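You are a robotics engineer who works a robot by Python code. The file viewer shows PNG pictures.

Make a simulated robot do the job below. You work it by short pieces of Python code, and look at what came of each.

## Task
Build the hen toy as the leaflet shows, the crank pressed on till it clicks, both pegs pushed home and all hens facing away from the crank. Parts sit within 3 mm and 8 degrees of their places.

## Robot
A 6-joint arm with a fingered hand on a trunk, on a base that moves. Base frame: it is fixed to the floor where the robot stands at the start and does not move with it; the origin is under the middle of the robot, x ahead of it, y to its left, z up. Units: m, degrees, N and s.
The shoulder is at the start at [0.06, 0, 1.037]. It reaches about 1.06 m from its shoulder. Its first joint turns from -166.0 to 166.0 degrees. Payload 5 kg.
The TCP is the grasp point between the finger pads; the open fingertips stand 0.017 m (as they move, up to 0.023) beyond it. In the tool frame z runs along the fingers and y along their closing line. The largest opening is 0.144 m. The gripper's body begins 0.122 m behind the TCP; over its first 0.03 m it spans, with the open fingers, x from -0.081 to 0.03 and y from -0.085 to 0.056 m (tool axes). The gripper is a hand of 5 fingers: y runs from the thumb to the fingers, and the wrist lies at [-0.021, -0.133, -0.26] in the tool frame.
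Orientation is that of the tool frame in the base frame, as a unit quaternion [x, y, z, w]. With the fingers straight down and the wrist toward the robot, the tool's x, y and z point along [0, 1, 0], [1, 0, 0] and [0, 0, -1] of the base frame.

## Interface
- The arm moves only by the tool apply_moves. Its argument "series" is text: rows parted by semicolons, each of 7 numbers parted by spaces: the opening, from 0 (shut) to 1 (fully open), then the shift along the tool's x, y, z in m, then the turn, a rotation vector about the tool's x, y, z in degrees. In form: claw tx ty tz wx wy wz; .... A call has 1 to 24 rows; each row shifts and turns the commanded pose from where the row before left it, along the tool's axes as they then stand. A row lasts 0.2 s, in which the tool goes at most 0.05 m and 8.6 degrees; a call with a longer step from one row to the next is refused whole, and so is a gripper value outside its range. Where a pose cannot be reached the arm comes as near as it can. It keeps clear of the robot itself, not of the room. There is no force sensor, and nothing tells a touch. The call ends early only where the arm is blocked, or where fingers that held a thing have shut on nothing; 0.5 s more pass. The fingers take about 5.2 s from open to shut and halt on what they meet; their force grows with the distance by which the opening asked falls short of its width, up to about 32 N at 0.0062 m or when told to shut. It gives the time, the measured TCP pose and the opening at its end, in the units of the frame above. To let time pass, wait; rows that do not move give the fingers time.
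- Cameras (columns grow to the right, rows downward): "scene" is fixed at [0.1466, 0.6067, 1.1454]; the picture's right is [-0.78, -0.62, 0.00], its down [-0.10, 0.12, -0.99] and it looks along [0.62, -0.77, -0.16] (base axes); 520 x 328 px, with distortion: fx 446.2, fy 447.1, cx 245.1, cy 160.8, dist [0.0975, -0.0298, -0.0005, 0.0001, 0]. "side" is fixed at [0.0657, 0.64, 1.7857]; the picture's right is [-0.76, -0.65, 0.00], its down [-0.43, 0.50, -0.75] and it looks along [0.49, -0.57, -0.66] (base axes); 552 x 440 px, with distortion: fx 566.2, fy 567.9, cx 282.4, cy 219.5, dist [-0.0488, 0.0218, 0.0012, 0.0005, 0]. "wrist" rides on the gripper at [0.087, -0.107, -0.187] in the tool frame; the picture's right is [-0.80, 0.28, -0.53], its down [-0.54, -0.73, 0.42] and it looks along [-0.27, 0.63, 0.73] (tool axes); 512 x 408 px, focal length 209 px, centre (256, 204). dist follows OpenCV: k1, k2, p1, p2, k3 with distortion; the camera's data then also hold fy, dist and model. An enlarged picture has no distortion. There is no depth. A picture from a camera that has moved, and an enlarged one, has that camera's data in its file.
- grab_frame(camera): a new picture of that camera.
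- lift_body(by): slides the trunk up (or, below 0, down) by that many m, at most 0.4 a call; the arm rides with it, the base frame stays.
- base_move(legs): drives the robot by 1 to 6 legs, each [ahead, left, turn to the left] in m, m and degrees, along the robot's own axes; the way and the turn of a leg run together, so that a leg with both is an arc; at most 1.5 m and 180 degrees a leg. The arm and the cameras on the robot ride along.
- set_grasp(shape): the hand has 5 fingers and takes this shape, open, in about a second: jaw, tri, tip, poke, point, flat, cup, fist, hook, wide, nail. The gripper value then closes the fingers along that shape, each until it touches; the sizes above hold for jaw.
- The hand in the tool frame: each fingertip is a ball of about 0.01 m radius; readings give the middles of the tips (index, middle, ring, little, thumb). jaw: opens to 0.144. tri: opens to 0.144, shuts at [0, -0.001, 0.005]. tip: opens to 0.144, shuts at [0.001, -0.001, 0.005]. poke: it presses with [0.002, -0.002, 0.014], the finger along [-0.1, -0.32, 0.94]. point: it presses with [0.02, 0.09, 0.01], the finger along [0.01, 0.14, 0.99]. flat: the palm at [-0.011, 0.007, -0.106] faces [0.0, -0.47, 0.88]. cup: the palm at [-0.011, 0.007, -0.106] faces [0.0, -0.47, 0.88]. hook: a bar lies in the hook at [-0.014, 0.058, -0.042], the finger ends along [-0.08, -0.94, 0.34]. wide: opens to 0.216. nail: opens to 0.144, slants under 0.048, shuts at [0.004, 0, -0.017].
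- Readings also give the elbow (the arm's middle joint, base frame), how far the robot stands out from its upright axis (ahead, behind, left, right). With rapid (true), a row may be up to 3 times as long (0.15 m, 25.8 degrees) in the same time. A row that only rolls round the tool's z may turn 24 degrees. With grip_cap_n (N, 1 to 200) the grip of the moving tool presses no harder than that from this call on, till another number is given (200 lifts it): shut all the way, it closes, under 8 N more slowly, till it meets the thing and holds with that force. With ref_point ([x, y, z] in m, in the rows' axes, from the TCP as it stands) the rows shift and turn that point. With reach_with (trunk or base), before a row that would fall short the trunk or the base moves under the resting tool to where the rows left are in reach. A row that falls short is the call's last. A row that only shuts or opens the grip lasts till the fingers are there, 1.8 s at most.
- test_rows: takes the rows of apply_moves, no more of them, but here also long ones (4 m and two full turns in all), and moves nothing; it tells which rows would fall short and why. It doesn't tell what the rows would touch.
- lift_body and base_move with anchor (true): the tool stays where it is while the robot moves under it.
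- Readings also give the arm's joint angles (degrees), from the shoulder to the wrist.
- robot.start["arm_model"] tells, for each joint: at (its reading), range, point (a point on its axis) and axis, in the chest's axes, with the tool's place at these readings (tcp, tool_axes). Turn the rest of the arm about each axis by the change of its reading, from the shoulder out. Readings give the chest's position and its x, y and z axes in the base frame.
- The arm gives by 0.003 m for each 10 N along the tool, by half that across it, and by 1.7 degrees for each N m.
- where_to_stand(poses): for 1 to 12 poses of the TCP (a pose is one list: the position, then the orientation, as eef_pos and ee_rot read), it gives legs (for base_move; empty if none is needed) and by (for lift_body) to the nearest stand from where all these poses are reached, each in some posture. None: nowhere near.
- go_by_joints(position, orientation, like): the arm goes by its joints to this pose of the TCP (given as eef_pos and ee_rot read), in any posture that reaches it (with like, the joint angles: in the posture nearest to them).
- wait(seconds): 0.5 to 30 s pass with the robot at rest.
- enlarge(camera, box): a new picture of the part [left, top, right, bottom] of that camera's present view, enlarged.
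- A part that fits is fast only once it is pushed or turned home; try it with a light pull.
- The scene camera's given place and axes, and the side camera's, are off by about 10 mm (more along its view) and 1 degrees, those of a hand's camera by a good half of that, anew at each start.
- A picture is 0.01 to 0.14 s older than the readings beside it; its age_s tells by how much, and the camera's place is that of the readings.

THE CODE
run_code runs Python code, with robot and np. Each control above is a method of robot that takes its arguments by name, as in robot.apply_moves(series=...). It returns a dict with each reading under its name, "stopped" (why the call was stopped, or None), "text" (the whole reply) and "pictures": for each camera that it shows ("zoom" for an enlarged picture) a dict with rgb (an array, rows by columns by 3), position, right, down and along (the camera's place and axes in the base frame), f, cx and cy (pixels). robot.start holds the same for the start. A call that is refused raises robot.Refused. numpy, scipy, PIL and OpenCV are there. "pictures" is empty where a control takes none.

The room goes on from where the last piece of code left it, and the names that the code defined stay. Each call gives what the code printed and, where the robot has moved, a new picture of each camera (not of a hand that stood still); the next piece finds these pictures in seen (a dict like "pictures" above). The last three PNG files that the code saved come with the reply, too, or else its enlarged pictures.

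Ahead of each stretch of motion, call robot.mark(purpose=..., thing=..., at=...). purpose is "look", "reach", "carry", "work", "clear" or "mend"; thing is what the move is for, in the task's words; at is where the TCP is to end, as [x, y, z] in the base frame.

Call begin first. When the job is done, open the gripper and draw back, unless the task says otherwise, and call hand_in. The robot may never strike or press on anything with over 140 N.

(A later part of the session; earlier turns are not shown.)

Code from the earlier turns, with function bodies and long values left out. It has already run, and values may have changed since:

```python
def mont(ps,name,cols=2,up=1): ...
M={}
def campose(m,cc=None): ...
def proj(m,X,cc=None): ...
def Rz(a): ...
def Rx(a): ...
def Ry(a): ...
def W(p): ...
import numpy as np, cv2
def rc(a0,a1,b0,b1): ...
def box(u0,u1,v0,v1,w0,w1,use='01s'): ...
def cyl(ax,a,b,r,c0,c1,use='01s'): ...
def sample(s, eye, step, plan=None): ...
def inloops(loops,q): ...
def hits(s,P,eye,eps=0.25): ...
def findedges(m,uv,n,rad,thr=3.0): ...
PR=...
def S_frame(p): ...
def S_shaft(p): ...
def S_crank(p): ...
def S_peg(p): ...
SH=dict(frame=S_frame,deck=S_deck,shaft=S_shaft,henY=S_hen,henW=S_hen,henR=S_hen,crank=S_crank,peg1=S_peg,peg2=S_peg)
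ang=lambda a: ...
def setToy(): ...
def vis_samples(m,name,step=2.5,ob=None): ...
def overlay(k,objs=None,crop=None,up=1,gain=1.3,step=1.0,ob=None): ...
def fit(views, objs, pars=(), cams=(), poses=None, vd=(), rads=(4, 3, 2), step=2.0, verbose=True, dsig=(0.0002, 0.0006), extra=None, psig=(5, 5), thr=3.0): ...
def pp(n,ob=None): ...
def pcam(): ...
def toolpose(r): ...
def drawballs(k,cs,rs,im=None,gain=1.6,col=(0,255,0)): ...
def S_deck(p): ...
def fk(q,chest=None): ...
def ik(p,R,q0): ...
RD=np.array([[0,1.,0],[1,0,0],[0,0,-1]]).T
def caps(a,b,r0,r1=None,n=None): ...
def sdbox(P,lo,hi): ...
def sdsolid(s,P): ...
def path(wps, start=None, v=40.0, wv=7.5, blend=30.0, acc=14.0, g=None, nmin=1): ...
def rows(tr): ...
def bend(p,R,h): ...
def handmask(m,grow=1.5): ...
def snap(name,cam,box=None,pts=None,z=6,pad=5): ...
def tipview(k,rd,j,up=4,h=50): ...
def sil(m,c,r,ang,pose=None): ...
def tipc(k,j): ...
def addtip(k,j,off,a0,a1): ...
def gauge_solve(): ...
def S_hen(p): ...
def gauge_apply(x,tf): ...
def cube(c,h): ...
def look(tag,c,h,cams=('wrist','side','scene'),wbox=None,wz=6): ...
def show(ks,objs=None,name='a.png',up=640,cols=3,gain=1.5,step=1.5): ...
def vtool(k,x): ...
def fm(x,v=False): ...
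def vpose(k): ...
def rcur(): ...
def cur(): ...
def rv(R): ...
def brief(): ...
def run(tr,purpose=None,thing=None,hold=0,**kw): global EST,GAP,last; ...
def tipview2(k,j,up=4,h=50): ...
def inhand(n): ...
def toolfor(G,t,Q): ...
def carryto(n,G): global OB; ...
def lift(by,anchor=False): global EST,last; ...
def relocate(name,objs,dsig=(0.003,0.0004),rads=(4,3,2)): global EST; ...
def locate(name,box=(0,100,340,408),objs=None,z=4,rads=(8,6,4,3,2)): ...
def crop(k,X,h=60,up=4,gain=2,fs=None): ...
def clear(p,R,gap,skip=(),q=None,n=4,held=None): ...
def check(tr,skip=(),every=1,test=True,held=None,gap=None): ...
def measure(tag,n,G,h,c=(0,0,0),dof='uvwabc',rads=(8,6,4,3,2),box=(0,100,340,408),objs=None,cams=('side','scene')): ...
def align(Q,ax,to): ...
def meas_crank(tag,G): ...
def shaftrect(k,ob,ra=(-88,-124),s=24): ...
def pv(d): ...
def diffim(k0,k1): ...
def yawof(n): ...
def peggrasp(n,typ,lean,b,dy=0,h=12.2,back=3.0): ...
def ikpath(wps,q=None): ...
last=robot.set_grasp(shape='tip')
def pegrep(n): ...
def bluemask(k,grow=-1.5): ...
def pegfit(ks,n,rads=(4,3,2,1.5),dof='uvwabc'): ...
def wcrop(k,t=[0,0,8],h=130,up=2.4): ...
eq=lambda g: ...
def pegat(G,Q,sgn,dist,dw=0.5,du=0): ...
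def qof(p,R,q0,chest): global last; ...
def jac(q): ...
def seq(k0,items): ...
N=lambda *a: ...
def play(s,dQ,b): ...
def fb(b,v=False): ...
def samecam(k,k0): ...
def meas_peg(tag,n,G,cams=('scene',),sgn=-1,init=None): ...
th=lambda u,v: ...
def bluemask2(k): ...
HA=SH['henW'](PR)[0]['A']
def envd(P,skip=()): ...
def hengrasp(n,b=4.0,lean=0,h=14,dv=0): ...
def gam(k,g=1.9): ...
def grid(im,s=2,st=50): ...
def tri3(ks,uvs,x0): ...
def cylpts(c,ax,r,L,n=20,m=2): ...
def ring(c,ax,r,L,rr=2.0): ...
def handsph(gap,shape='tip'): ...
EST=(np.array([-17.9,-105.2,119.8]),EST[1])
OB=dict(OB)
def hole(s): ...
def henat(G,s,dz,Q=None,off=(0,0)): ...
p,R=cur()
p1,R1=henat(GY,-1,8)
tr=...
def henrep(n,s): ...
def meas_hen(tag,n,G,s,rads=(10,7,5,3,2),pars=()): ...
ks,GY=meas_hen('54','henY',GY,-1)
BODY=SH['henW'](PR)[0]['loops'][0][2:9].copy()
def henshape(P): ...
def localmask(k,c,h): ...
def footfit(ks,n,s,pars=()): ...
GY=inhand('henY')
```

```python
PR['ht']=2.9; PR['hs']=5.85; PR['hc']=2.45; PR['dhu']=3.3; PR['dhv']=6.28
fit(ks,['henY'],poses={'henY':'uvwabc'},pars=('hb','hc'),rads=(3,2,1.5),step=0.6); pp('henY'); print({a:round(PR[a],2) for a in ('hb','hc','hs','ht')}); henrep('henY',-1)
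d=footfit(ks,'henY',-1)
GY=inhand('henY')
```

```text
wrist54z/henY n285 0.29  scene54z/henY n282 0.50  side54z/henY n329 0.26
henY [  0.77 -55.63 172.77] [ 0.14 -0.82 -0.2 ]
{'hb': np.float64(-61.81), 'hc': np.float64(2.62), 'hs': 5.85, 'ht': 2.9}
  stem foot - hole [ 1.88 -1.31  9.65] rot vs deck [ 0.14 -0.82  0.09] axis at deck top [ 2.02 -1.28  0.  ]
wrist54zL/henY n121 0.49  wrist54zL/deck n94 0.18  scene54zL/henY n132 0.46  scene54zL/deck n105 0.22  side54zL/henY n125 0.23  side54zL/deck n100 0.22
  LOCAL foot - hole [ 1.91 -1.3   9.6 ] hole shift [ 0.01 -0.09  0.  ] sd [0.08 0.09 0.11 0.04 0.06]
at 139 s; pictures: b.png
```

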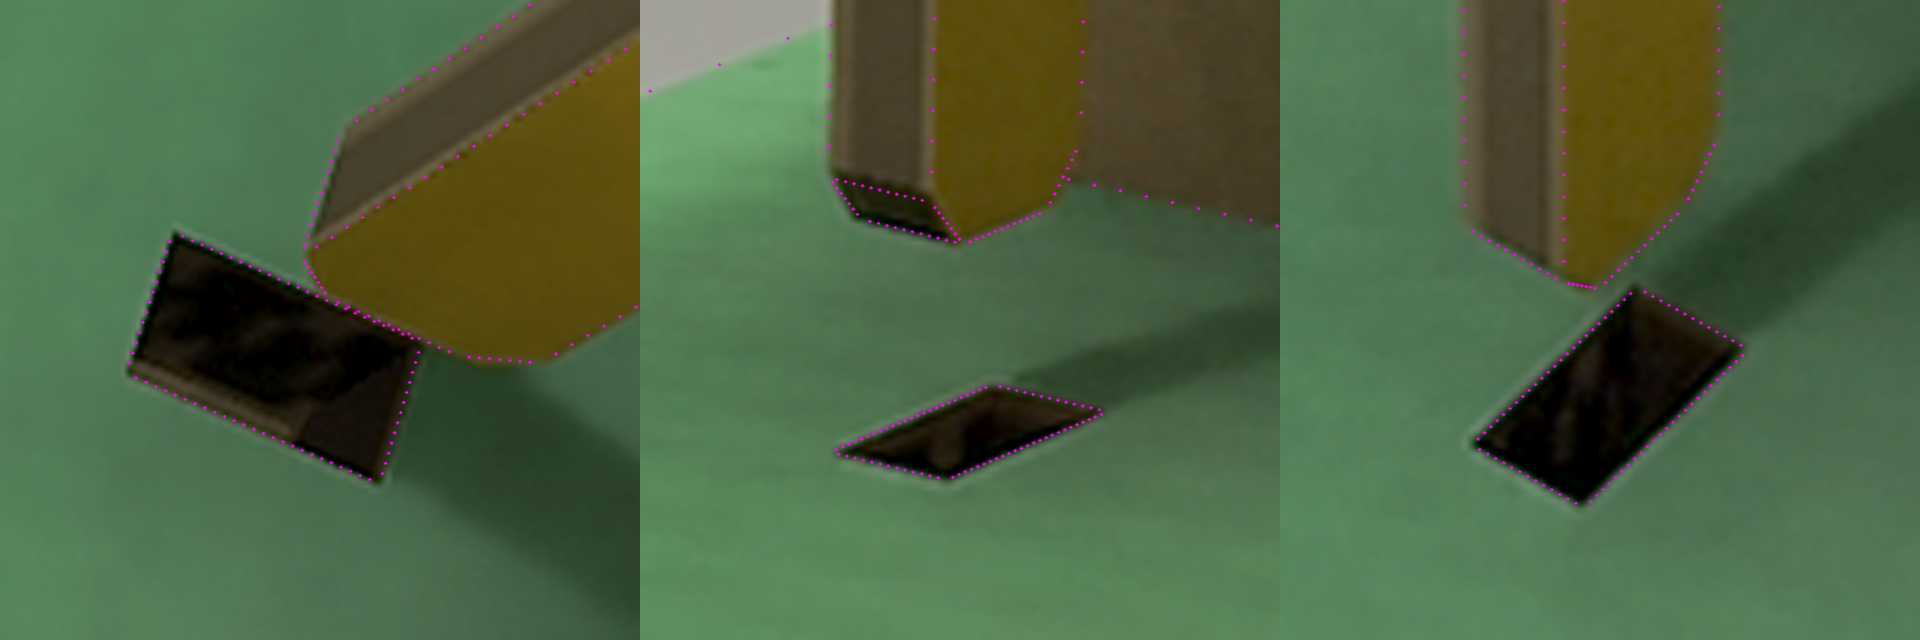

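```python
p,R=cur()
tr=path([(p+[-1.8,1.25,-8.2],R,0)],v=5,acc=3)
run(tr,'carry','yellow hen')
CMD=(EST[0].copy(),EST[1].copy())
ks,GY=meas_hen('55','henY',GY,-1,rads=(5,3,2,1.5)); d=footfit(ks,'henY',-1)
```

```text
["joints allow a turn about the tool's z of: [130.0, -110.0]"]
t 140.1 stopped None read p [ -2.1 -55.8 186.3] gap 0.0036 tips [0.0021, 0.0117, 0.0054] [0.0012, -0.0103, 0.0038] q [0.8, -9.8, 0.0, 107.0, -11.8, 45.4, -11.9] chest z 0.8862
  read miss [ 0.5 -0.9  1.8] [ 0.07  0.2  -0.03]
wrist55/frame n544 0.20  wrist55/deck n203 0.25  wrist55/peg1 n73 0.19  wrist55/peg2 n66 0.70
  seen p [ -3.31 -55.05 184.96] rot [-0.35 -6.77 -4.25] vs expected [-0.62 -0.08  0.47] [-0.   -0.   -0.01] d [ 0.19 -1.19 -0.45] [-0.05 -0.01 -0.  ] sd [0.11 0.14 0.09 0.44 0.4  0.29]
wrist55z/henY n209 0.30  scene55z/henY n212 0.41  side55z/henY n225 0.29
henY [ -1.41 -54.14 164.85] [ 0.4  -1.72 -1.31]
  sd [0.06 0.06 0.08 0.08 0.07 0.15]
  stem foot - hole [0.67 0.43 1.75] rot vs deck [ 0.38 -1.72 -1.01] axis at deck top [0.73 0.44 0.  ]
  in hand moved [0.34 0.19 0.21] [-0.87  0.19  1.12]
wrist55zL/henY n123 0.38  wrist55zL/deck n56 0.08  scene55zL/henY n132 0.30  scene55zL/deck n84 0.20  side55zL/henY n126 0.28  side55zL/deck n62 0.22
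  LOCAL foot - hole [0.77 0.43 1.66] hole shift [-0.03 -0.09  0.  ] sd [0.08 0.08 0.1  0.05 0.07]
at 140 s; pictures: scene, wrist, side, a.png, b.png
```

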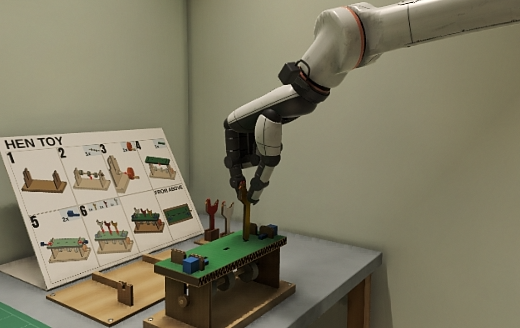

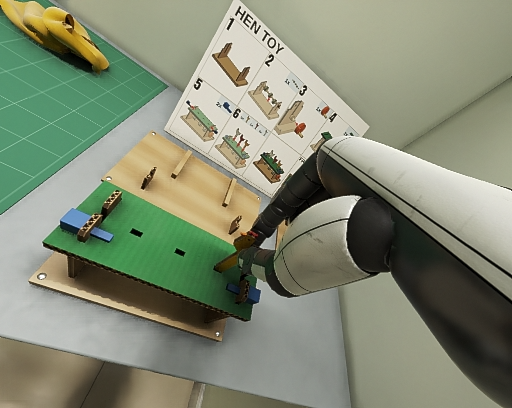

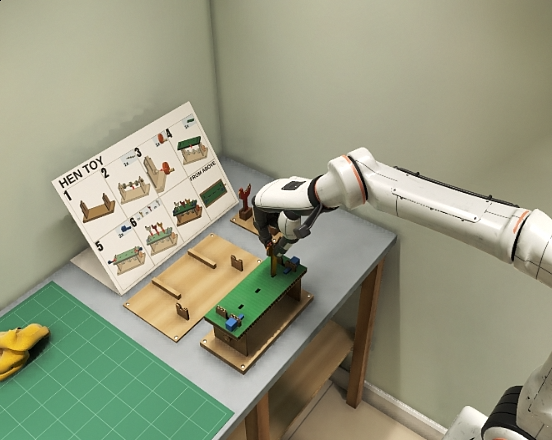

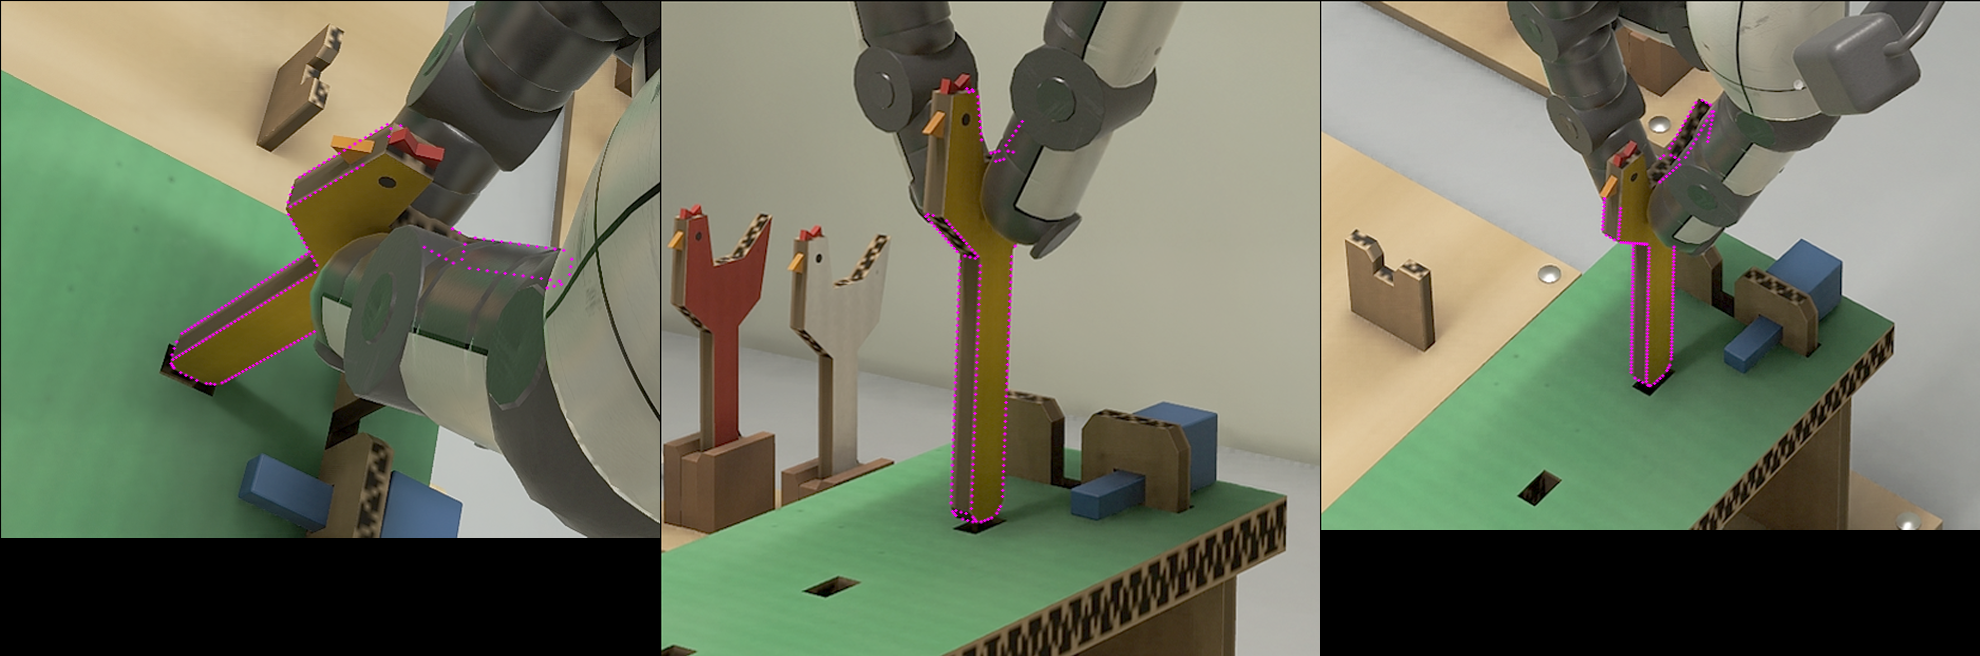

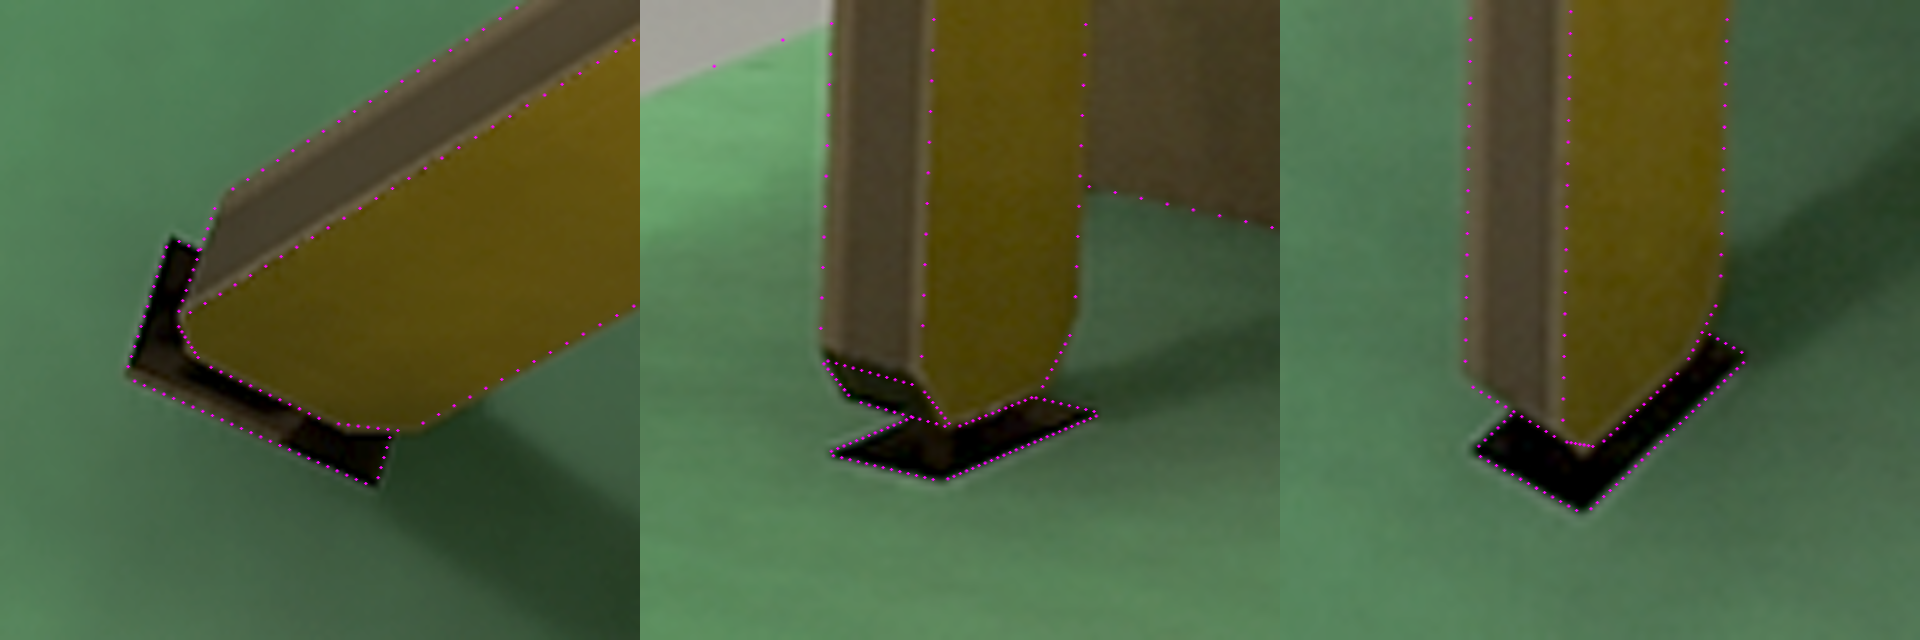

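```python
p,R=cur()
tr=[(p,R,0)]+[(p+x,R,0) for x in ([-0.55,-0.3,-1.1],[-0.85,-0.4,-2.1],[-1.05,-0.4,-3.0],[-1.05,-0.4,-4.1])]
run(tr,'carry','yellow hen')
CMD=(EST[0].copy(),EST[1].copy())
ks,GY=meas_hen('56','henY',GY,-1,rads=(6,4,3,2,1.5))
mont([crop(k,hole(-1)+[0,0,5],h=55,up=6,gain=1.6) for k in ks],'b.png',cols=3)
```

```text
["joints allow a turn about the tool's z of: [130.0, -110.0]"]
t 141.1 stopped None read p [ -3.3 -53.5 179.6] gap 0.0035 tips [0.0021, 0.0117, 0.0054] [0.0012, -0.0103, 0.0038] q [0.8, -10.0, 0.0, 107.8, -11.6, 44.6, -11.6] chest z 0.8862
  read miss [ 1.1  2.  -1.3] [ 0.07  0.04 -0.01]
wrist56/frame n524 0.17  wrist56/deck n190 0.28  wrist56/peg1 n70 0.19  wrist56/peg2 n67 0.53
  seen p [ -4.54 -54.85 180.34] rot [-0.38 -6.82 -4.23] vs expected [-0.18  0.6  -0.51] [-0.03 -0.05  0.01] d [-0.43  0.22  0.35] [0.01 0.02 0.08] sd [0.11 0.13 0.09 0.44 0.4  0.29]
wrist56z/henY n189 0.29  scene56z/henY n189 0.47  side56z/henY n214 0.27
henY [ -2.5  -53.97 160.14] [ 0.28 -2.01 -1.54]
  sd [0.07 0.07 0.11 0.15 0.16 0.17]
  stem foot - hole [-0.1   0.45 -2.95] rot vs deck [ 0.25 -2.01 -1.24] axis at deck top [-0.21  0.43  0.  ]
  in hand moved [-0.01  0.11  0.11] [-0.25 -0.11  0.23]
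at 141 s; pictures: scene, wrist, side, a.png, b.png
```

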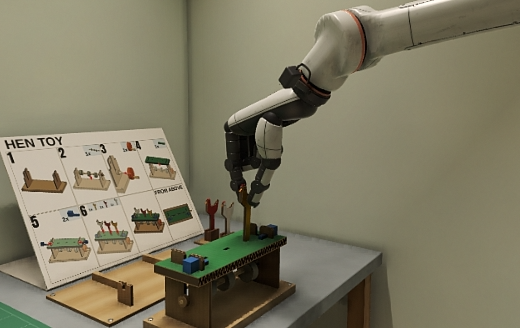

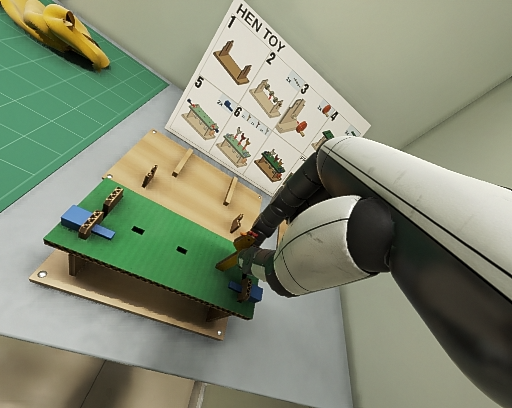

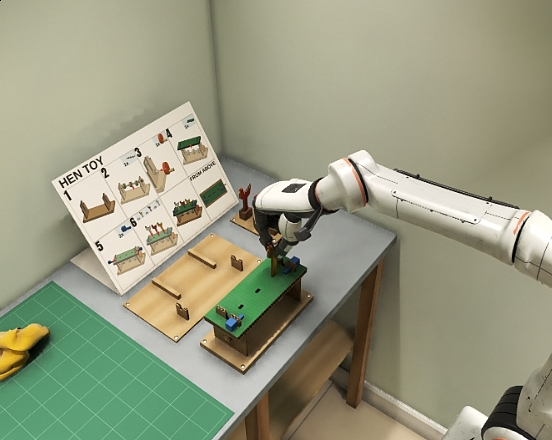

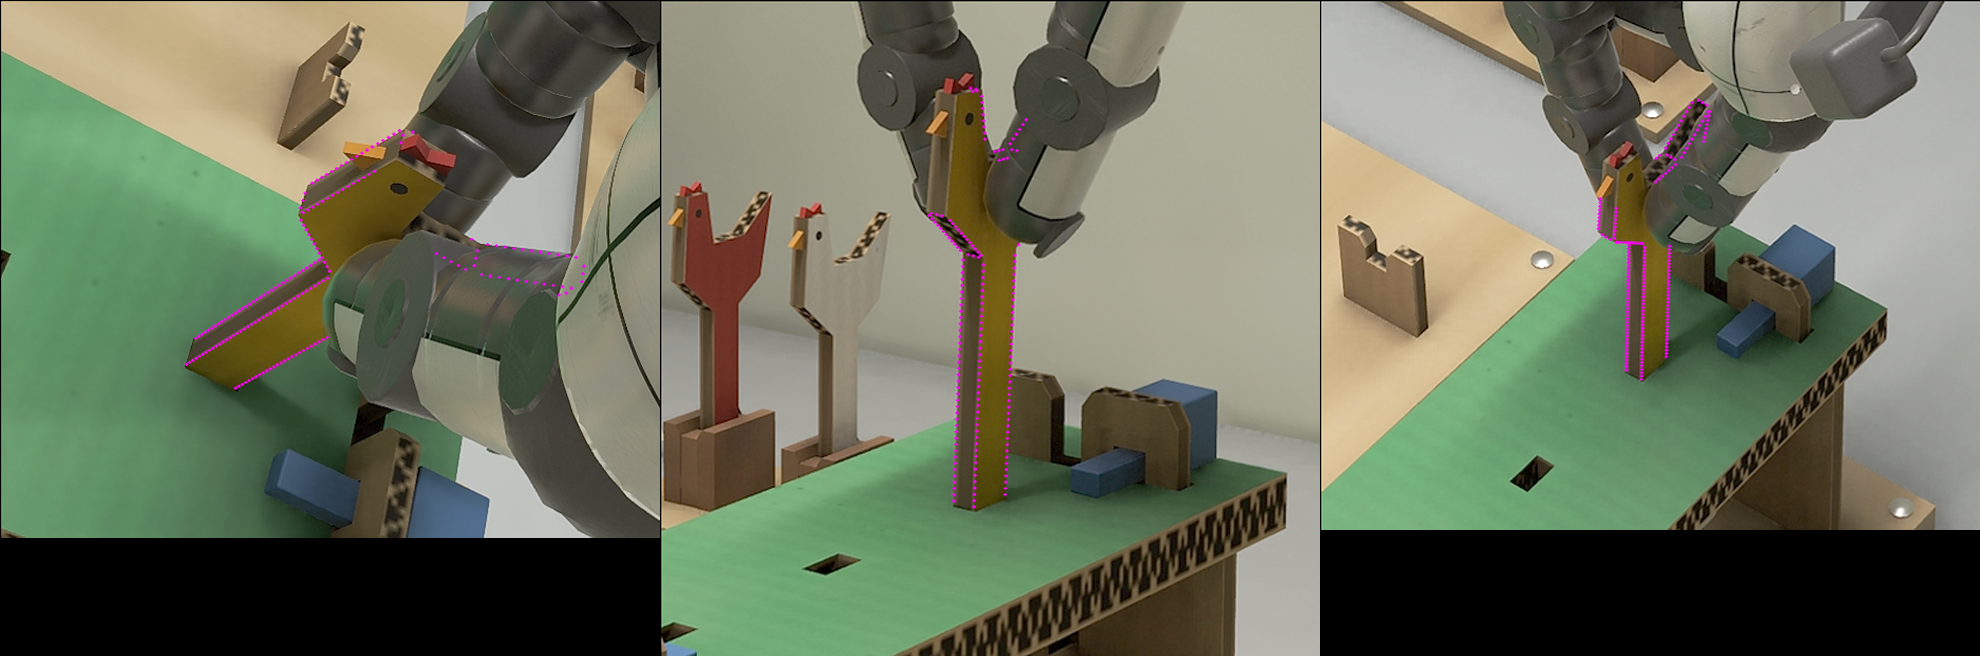

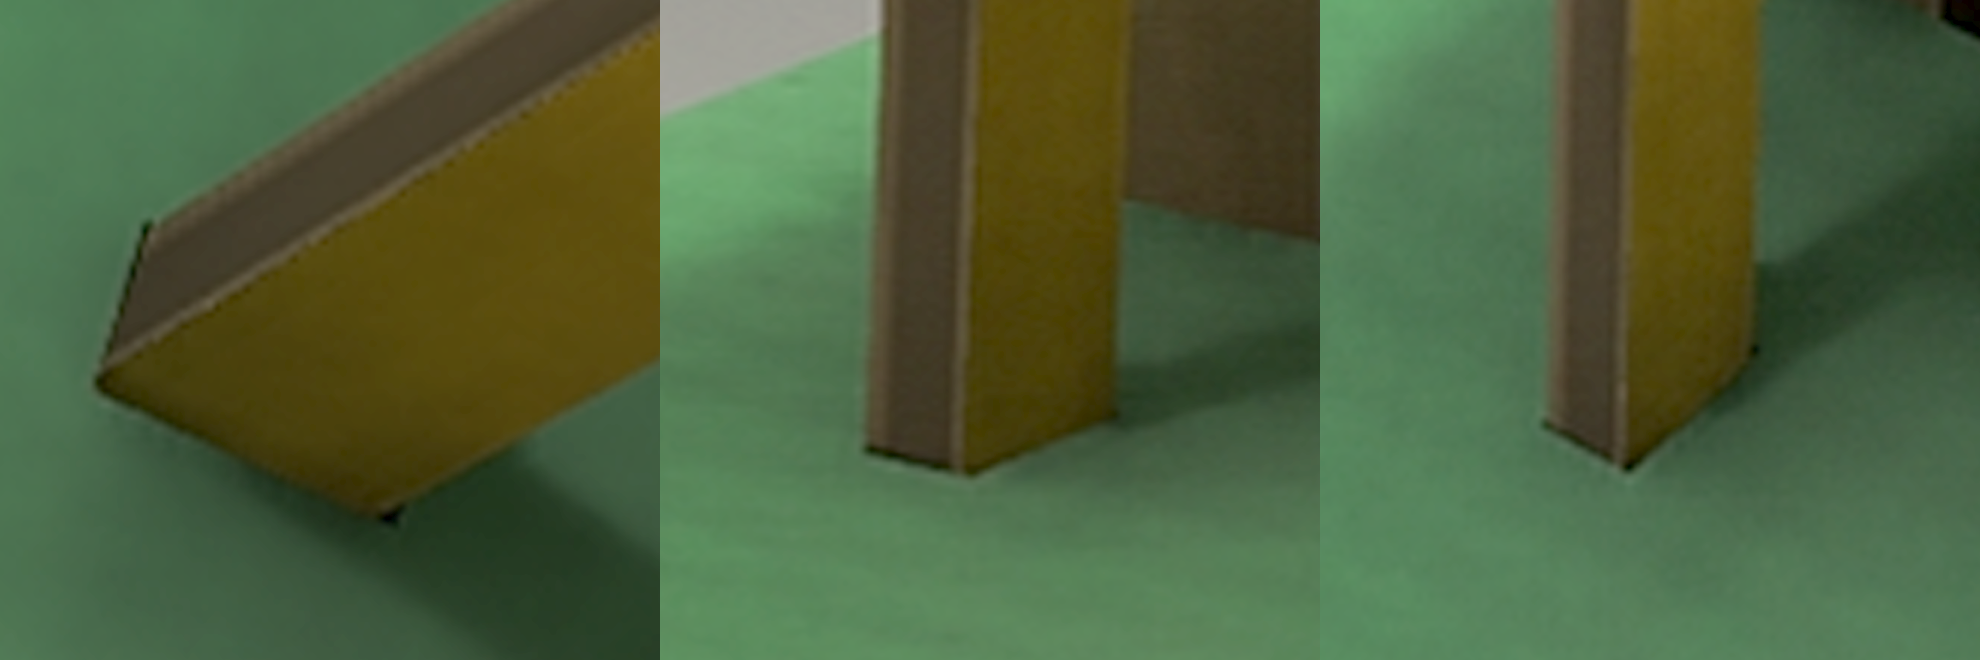

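```python
def camtop(s):
    t,Q=OB['shaft']; i={1:0,0:1,-1:2}[s]; c=t+Q@[PR['c%du'%i],0,PR['c%dw'%i]]; e=max(0,abs(c[0]-hole(s)[0])-2.9); return c[2]+np.sqrt(18**2-e*e)
print([camtop(s) for s in (1,0,-1)])
pa,Ra=henat(GY,-1,-10,off=(0,0.1)); pb,Rb=henat(GY,-1,camtop(-1)+0.7-hole(-1)[2],off=(0,0.1))
tr=path([(pa,Ra,0),(pb,Rb,0)],v=7,wv=1.6,acc=2.5,blend=3); print(len(tr))
run(tr,'carry','yellow hen')
CMD=(EST[0].copy(),EST[1].copy())
ks,GY=meas_hen('57','henY',GY,-1,rads=(6,4,3,2,1.5))
kd=look('57d',[0,0,80],[50,120,40],('side','scene'))
fit(kd,['deck'],poses={'deck':'uvwabc'},rads=(5,3,2)); pp('deck')
show(kd,['deck','shaft','henY'],name='b.png',up=980,cols=2,gain=2.0)
```

```text
[np.float64(74.50115279920172), np.float64(67.68413333026976), np.float64(66.4410526883031)]
9
["joints allow a turn about the tool's z of: [130.0, -110.0]"]
t 143.0 stopped None read p [ -0.8 -55.  147.8] gap 0.0035 tips [0.0021, 0.0117, 0.0054] [0.0012, -0.0103, 0.0038] q [0.9, -7.7, 0.0, 109.2, -10.6, 42.7, -12.5] chest z 0.8862
  read miss [ 0.7 -0.1 -1.4] [-0.15 -0.02 -0.41]
wrist57/frame n472 0.19  wrist57/deck n192 0.32  wrist57/peg1 n23 0.28  wrist57/peg2 n70 0.48
  seen p [ -1.13 -55.68 149.5 ] rot [-0.71 -4.8  -3.4 ] vs expected [ 0.41 -0.78  0.29] [-0.06  0.03 -0.43] d [-0.59  0.4   0.04] [-0.05  0.02 -0.05] sd [0.11 0.13 0.09 0.47 0.41 0.32]
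wrist57z/henY n126 0.23  scene57z/henY n126 0.55  side57z/henY n136 0.45
henY [  0.15 -54.57 129.31] [ 0.65 -0.44 -0.84]
  sd [0.09 0.09 0.11 0.23 0.26 0.19]
  stem foot - hole [  0.85   0.29 -33.8 ] rot vs deck [ 0.64 -0.44 -0.55] axis at deck top [ 0.59 -0.08  0.  ]
  in hand moved [ 0.32 -0.04 -0.09] [-0.42  0.72  0.19]
side57d/deck n204 0.26  scene57d/deck n193 0.15
deck [  0.09  -0.32 101.3 ] [ 0.01 -0.   -0.3 ]
at 143 s; pictures: scene, wrist, side, a.png, b.png
```

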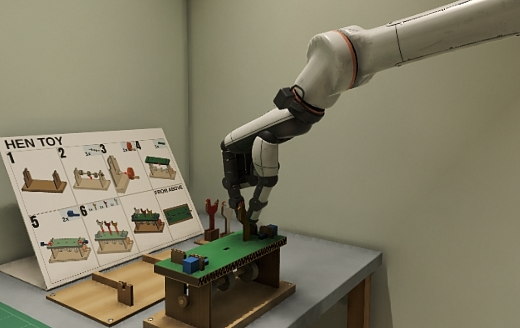

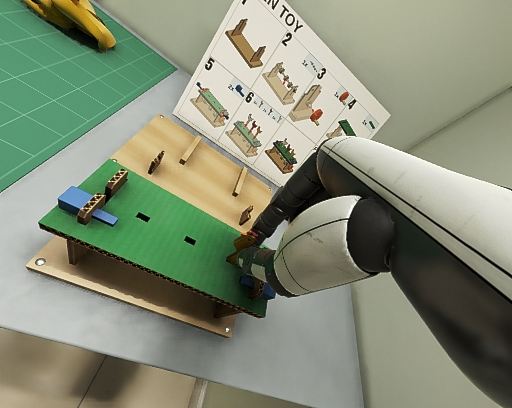

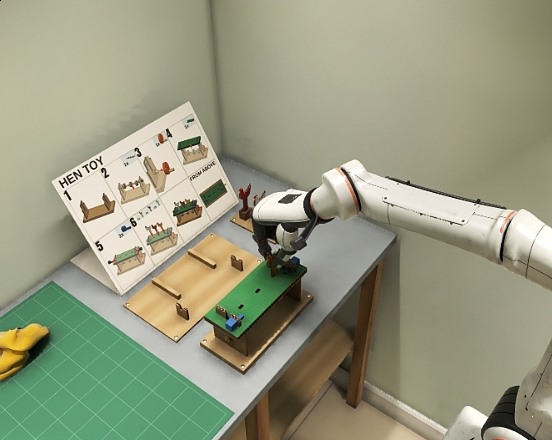

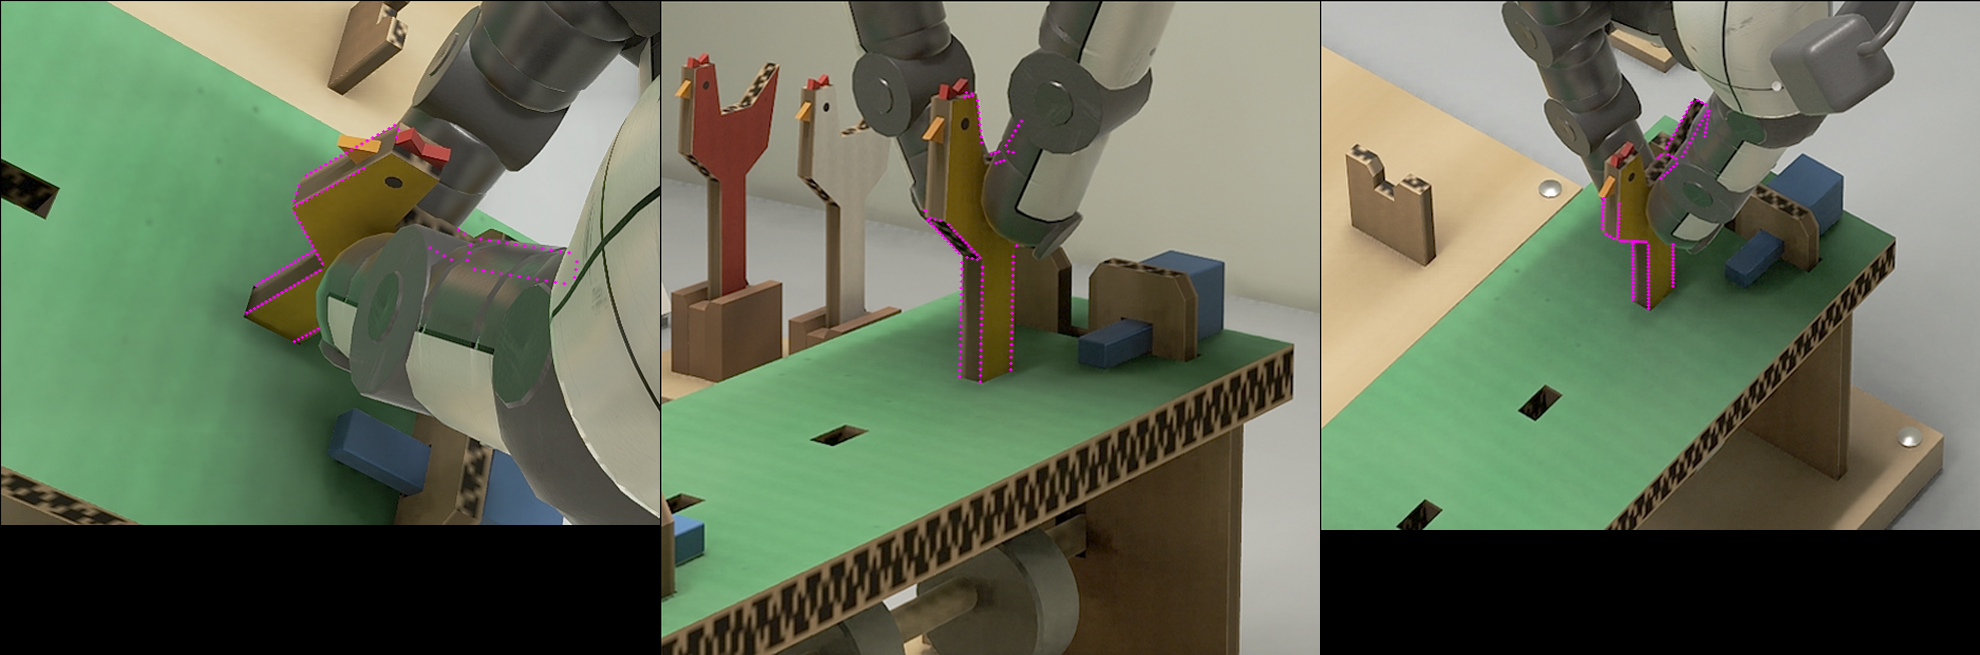

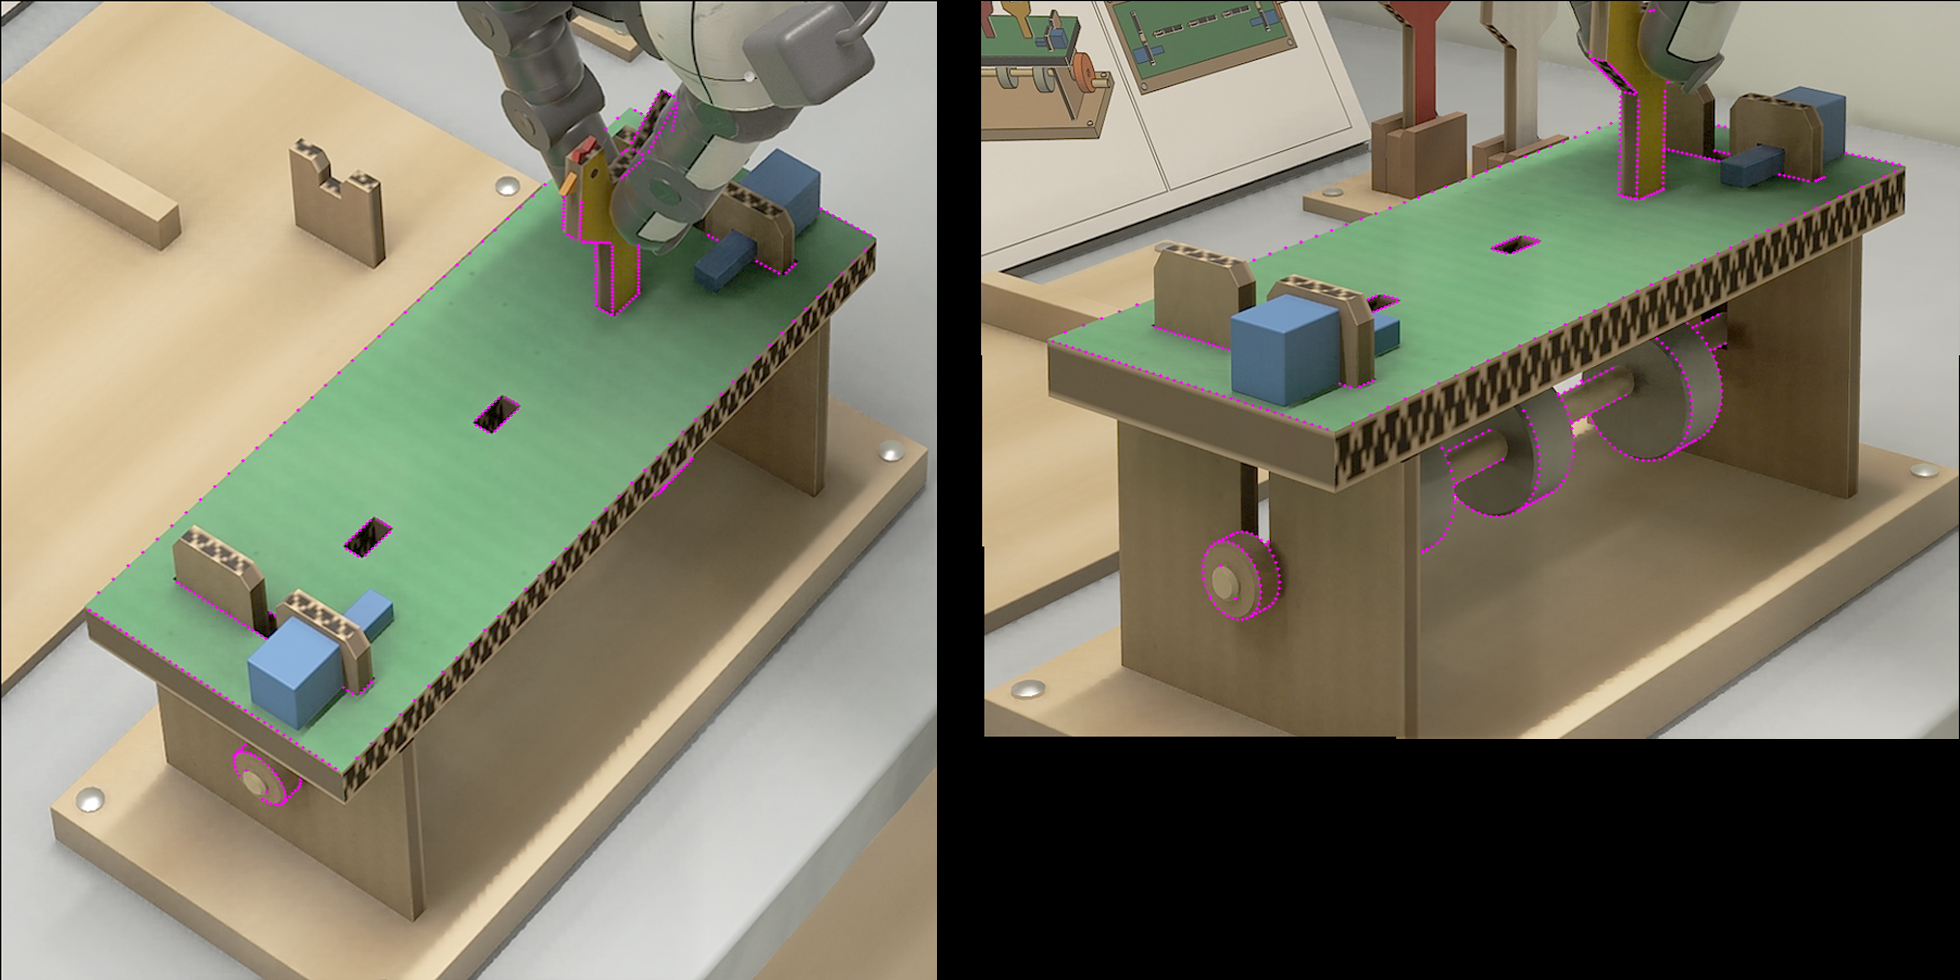

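```python
p,R=cur(); OB=dict(OB); OB['henY']=(np.r_[hole(-1)[:2],camtop(-1)-PR['hb']],OB['deck'][1])
Rq=Ry(-6)@RD; TH=np.array([0.2,-20.3,4.0])
pq=np.array([-18.3,-120.9,115.0])-Rq@TH; print(pq)
pr=p+[-0.2,0.3,-0.7]
trA=[(p,R,0),(pr,R,17),(pr,R,17),(pr,R,17)]
trB=path([(pr+[0.5,-42,0],R,17),(pq+[0,-13,22],Rq),(pq+[0,-10,0],Rq),(pq+[0,-5.5,0],Rq)],start=(pr,R),g=17,v=22,acc=6,blend=[15,18,4])
trB+=[(pq+[0,s,0],Rq,17) for s in (-3,-1.2,0)]
check(trB)
```

```text
[   1.4707 -121.1     121.1   ]
0 | [ -1. -55. 149.] | 17 | [  1.  -8. 109. -11.  42. -12.] |  | 5.1 henY/itip | 29.3 peg1/ttip | 31.2 frame/ttip
1 | [ -1. -58. 149.] | 17 | [  1.  -8. 109. -10.  42. -13.] |  | 5.1 henY/itip | 28.1 peg1/ttip | 28.9 frame/ttip
2 | [ -1. -66. 149.] | 17 | [  2.  -8. 109.  -9.  42. -15.] |  | 5.3 henY/itip | 23 frame/ttip | 25.9 peg1/ttip
3 | [ -1. -78. 149.] | 17 | [  4.  -7. 109.  -7.  43. -18.] |  | 6.1 henY/itip | 15.3 frame/ttip | 21.2 peg1/ttip
4 | [ -1. -96. 148.] | 17 | [  7.  -7. 109.  -4.  43. -22.] |  | 11.9 frame/ttip | 14.2 peg1/ttip | 15.9 henY/ttip
5 | [   0. -115.  146.] | 17 | [ 10.  -6. 108.   2.  43. -31.] |  | 11.6 peg1/ttip | 17.6 frame/ttip | 28.4 deck/ttip
6 | [   1. -131.  140.] | 17 | [ 13.  -5. 108.   8.  42. -39.] |  | 12.8 peg1/ttip | 25.9 deck/ttip | 28.4 frame/ttip
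7 | [   1. -132.  128.] | 17 | [ 13.  -5. 110.  10.  40. -39.] |  | 7.5 peg1/ttip | 15.8 deck/ttip | 26.7 frame/ttip
8 | [   1. -129.  122.] | 17 | [ 13.  -5. 111.  10.  39. -39.] |  | 4.3 peg1/ttip | 8.8 deck/ttip | 23.9 frame/ttip
9 | [   1. -127.  121.] | 17 | [ 12.  -5. 111.  10.  39. -39.] |  | 1.5 peg1/ttip | 6.8 deck/ttip | 21.1 frame/ttip
10 | [   1. -124.  121.] | 17 | [ 12.  -5. 111.   9.  39. -38.] |  | -1 peg1/ttip | 5.4 deck/ttip | 18.6 frame/ttip
11 | [   1. -122.  121.] | 17 | [ 12.  -5. 111.   9.  39. -38.] |  | -2.8 peg1/ttip | 4.6 deck/ttip | 16.8 frame/ttip
12 | [   1. -121.  121.] | 17 | [ 12.  -5. 111.   9.  39. -37.] |  | -4 peg1/ttip | 4.2 deck/ttip | 15.6 frame/ttip
every row is in reach
at 143 s; pictures: scene, wrist, side
```

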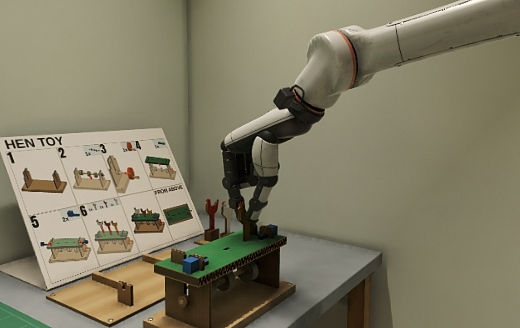

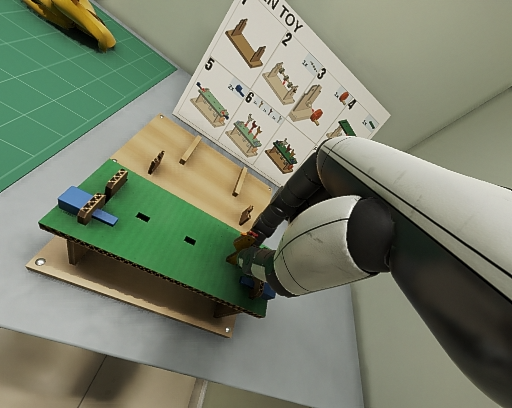

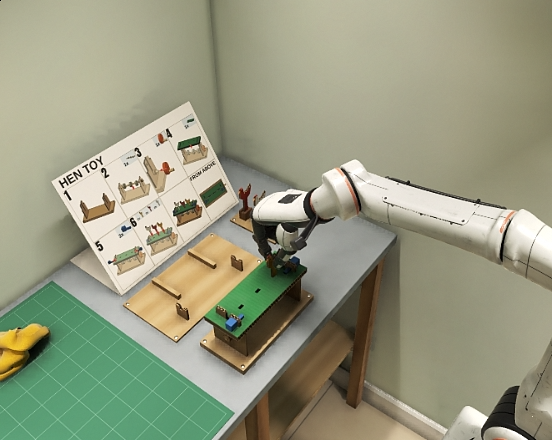

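```python
def tipgap(): f=np.array(last['fingertips'])*1e3; return np.linalg.norm(f[0]-f[4])-19.8
trA=[(p,R,0),(pr,R,17),(pr,R,17)]
ok=run(trA,'clear','yellow hen'); print('tipgap',tipgap())
if ok and tipgap()>14:
    run(trB,'mend','peg')
    CMD=(EST[0].copy(),EST[1].copy())
    OB=dict(OB); OB['peg1']=(np.array([-18.1,-103.8,101.6]),Rz(90))
    locate('wrist58',box=(0,100,330,408),objs=['frame','deck','peg2'])
    ks=look('58z',OB['peg1'][0]+[0,10,8],[30,30,16],('wrist','scene','side')); samecam(ks[0],'wrist58')
    pegfit(ks,'peg1',rads=(8,5,3,2,1.5))
```

```text
["joints allow a turn about the tool's z of: [130.0, -110.0]"]
t 144.7 stopped None read p [ -1.6 -55.3 148.5] gap 0.0175 tips [0.0013, 0.0195, 0.006] [-0.0002, -0.0186, 0.0047] q [1.0, -7.8, 0.0, 109.3, -10.6, 42.6, -12.5] chest z 0.8862
  read miss [-0.3  0.1 -0.3] [-0.09 -0.04  0.02]
tipgap 18.351670998791125
["joints allow a turn about the tool's z of: [0.0, -100.0]"]
t 147.4 stopped None read p [   1.8 -122.1  121.2] gap 0.0175 tips [0.0013, 0.0195, 0.006] [-0.0011, -0.0208, 0.0045] q [11.7, -5.0, 0.0, 110.8, 8.6, 39.2, -37.6] chest z 0.8862
  read miss [ 0.3 -1.   0.1] [-0.28  0.25  0.42]
wrist58/frame n472 0.21  wrist58/deck n199 0.23  wrist58/peg2 n35 0.28
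  seen p [   1.61 -121.71  121.21] rot [-0.31 -5.85  0.41] vs expected [ 0.14 -0.61  0.11] [-0.34  0.15  0.4 ] d [-0.86 -0.93  0.47] [-0.07  0.02 -0.05] sd [0.09 0.12 0.08 0.43 0.4  0.33]
wrist58z/peg1 n147 0.17  scene58z/peg1 n106 0.22  side58z/peg1 n125 0.19
peg1 [ -17.9  -103.85  101.76] [-0.39  0.45 90.11]
  sd [0.09 0.06 0.12 0.26 0.25 0.18]
  tip (bottom centre) [-17.97 -70.06 101.49] du -0.03 dw 0.24 to tab -24.6 head gap 0.27
at 147 s; pictures: scene, wrist, side, a.png
```

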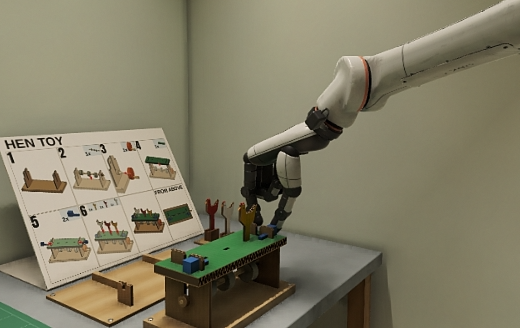

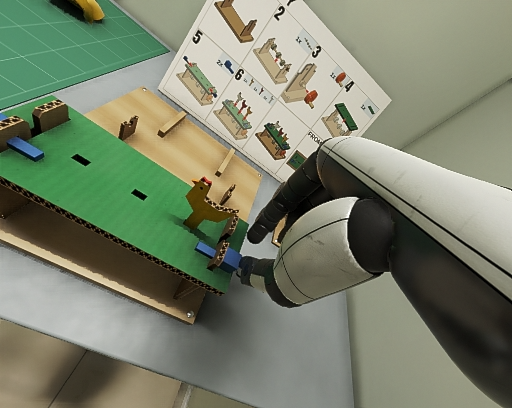

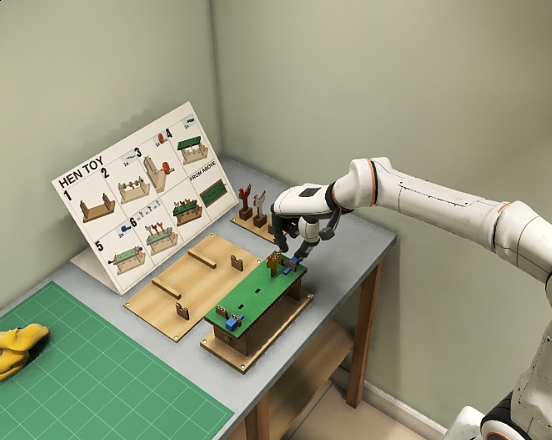

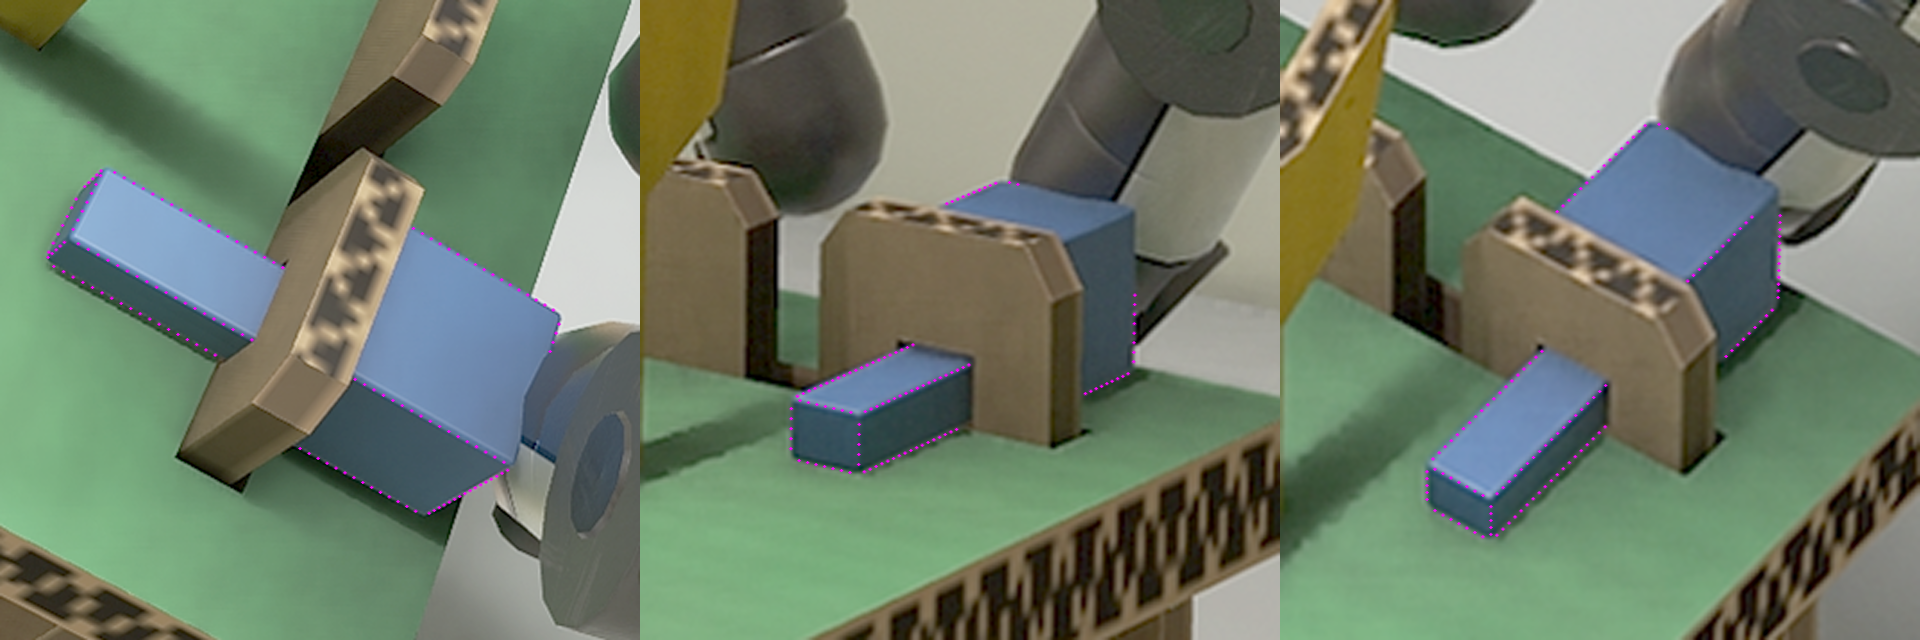

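```python
EST=(EST[0]+[0,0.6,0],EST[1]); p,R=cur()
def hengrasp(n,b=4.0,lean=0,h=14,dv=0,yaw=0):
    t,Q=OB[n]; R=Rz(yaw)@Rx(lean)@Ry(-b)@RD
    return t+Q@[0,dv,h]-R@[0.8,-0.6,5.0],R
pg,Rg=hengrasp('henW',5.5,0,h=15,dv=-0.3,yaw=-2.5); pa=pg+[-1.2,0,0]
tr=path([(p+[0,-14,0],R,17),(p+[40,-50,20],None),(pa+[-2,0,60],Rg,17),(pa,Rg,17)],v=40,acc=8,blend=[8,30,32])
check(tr)
```

```text
0 | [   2. -121.  121.] | 17 | [ 12.  -5. 111.   9.  39. -37.] |  | -2.1 peg1/ttip | 4.4 deck/ttip | 15.7 frame/itip
1 | [   2. -126.  121.] | 17 | [ 12.  -5. 111.   9.  39. -39.] |  | 2.6 peg1/ttip | 6.6 deck/ttip | 20.5 frame/itip
2 | [   5. -138.  123.] | 17 | [ 14.  -4. 109.  10.  40. -41.] |  | 14.5 peg1/ttip | 16.2 deck/ttip | 32.3 frame/thumb
3 | [  19. -151.  130.] | 17 | [ 15.  -1. 106.  10.  42. -42.] |  | 29.5 peg1/ttip | 31 deck/ttip | 46 frame/ttip
4 | [  40. -168.  138.] | 17 | [ 16.   3. 100.   9.  44. -42.] |  | 49.8 deck/ttip | 53.3 peg1/thumb | 59.7 crank/ttip
5 | [  72. -187.  143.] | 17 | [ 17.   8.  93.   8.  46. -42.] |  | 68.6 deck/ttip | 80.3 crank/ttip | 80.9 peg1/thumb
6 | [ 107. -206.  144.] | 17 | [ 17.  15.  85.   7.  48. -42.] |  | 64.9 henW/index | 95.5 deck/ttip | 103.3 stand/itip
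7 | [ 142. -224.  146.] | 17 | [ 17.  22.  75.   5.  51. -41.] |  | 36.2 henW/itip | 72.9 henR/index | 98.3 stand/ttip
8 | [ 174. -242.  145.] | 17 | [ 18.  28.  65.   3.  55. -41.] |  | 21.3 henW/itip | 47.4 henR/itip | 97.1 stand/ttip
9 | [ 191. -250.  126.] | 17 | [ 18.  32.  62.   3.  54. -41.] |  | 10.5 henW/itip | 24 henR/index | 77.6 stand/ttip
10 | [ 193. -250.  105.] | 17 | [ 18.  32.  65.   5.  51. -41.] |  | 7 henW/itip | 8.5 henR/index | 56.9 stand/ttip
11 | [ 193. -250.   93.] | 17 | [ 18.  33.  66.   6.  49. -41.] |  | 4.1 henR/index | 5 henW/itip | 44.2 stand/ttip
12 | [ 193. -250.   88.] | 17 | [ 18.  33.  67.   7.  48. -41.] |  | 3.6 henR/index | 5.1 henW/itip | 39.5 stand/ttip
every row is in reach
at 147 s; pictures: scene, wrist, side
```

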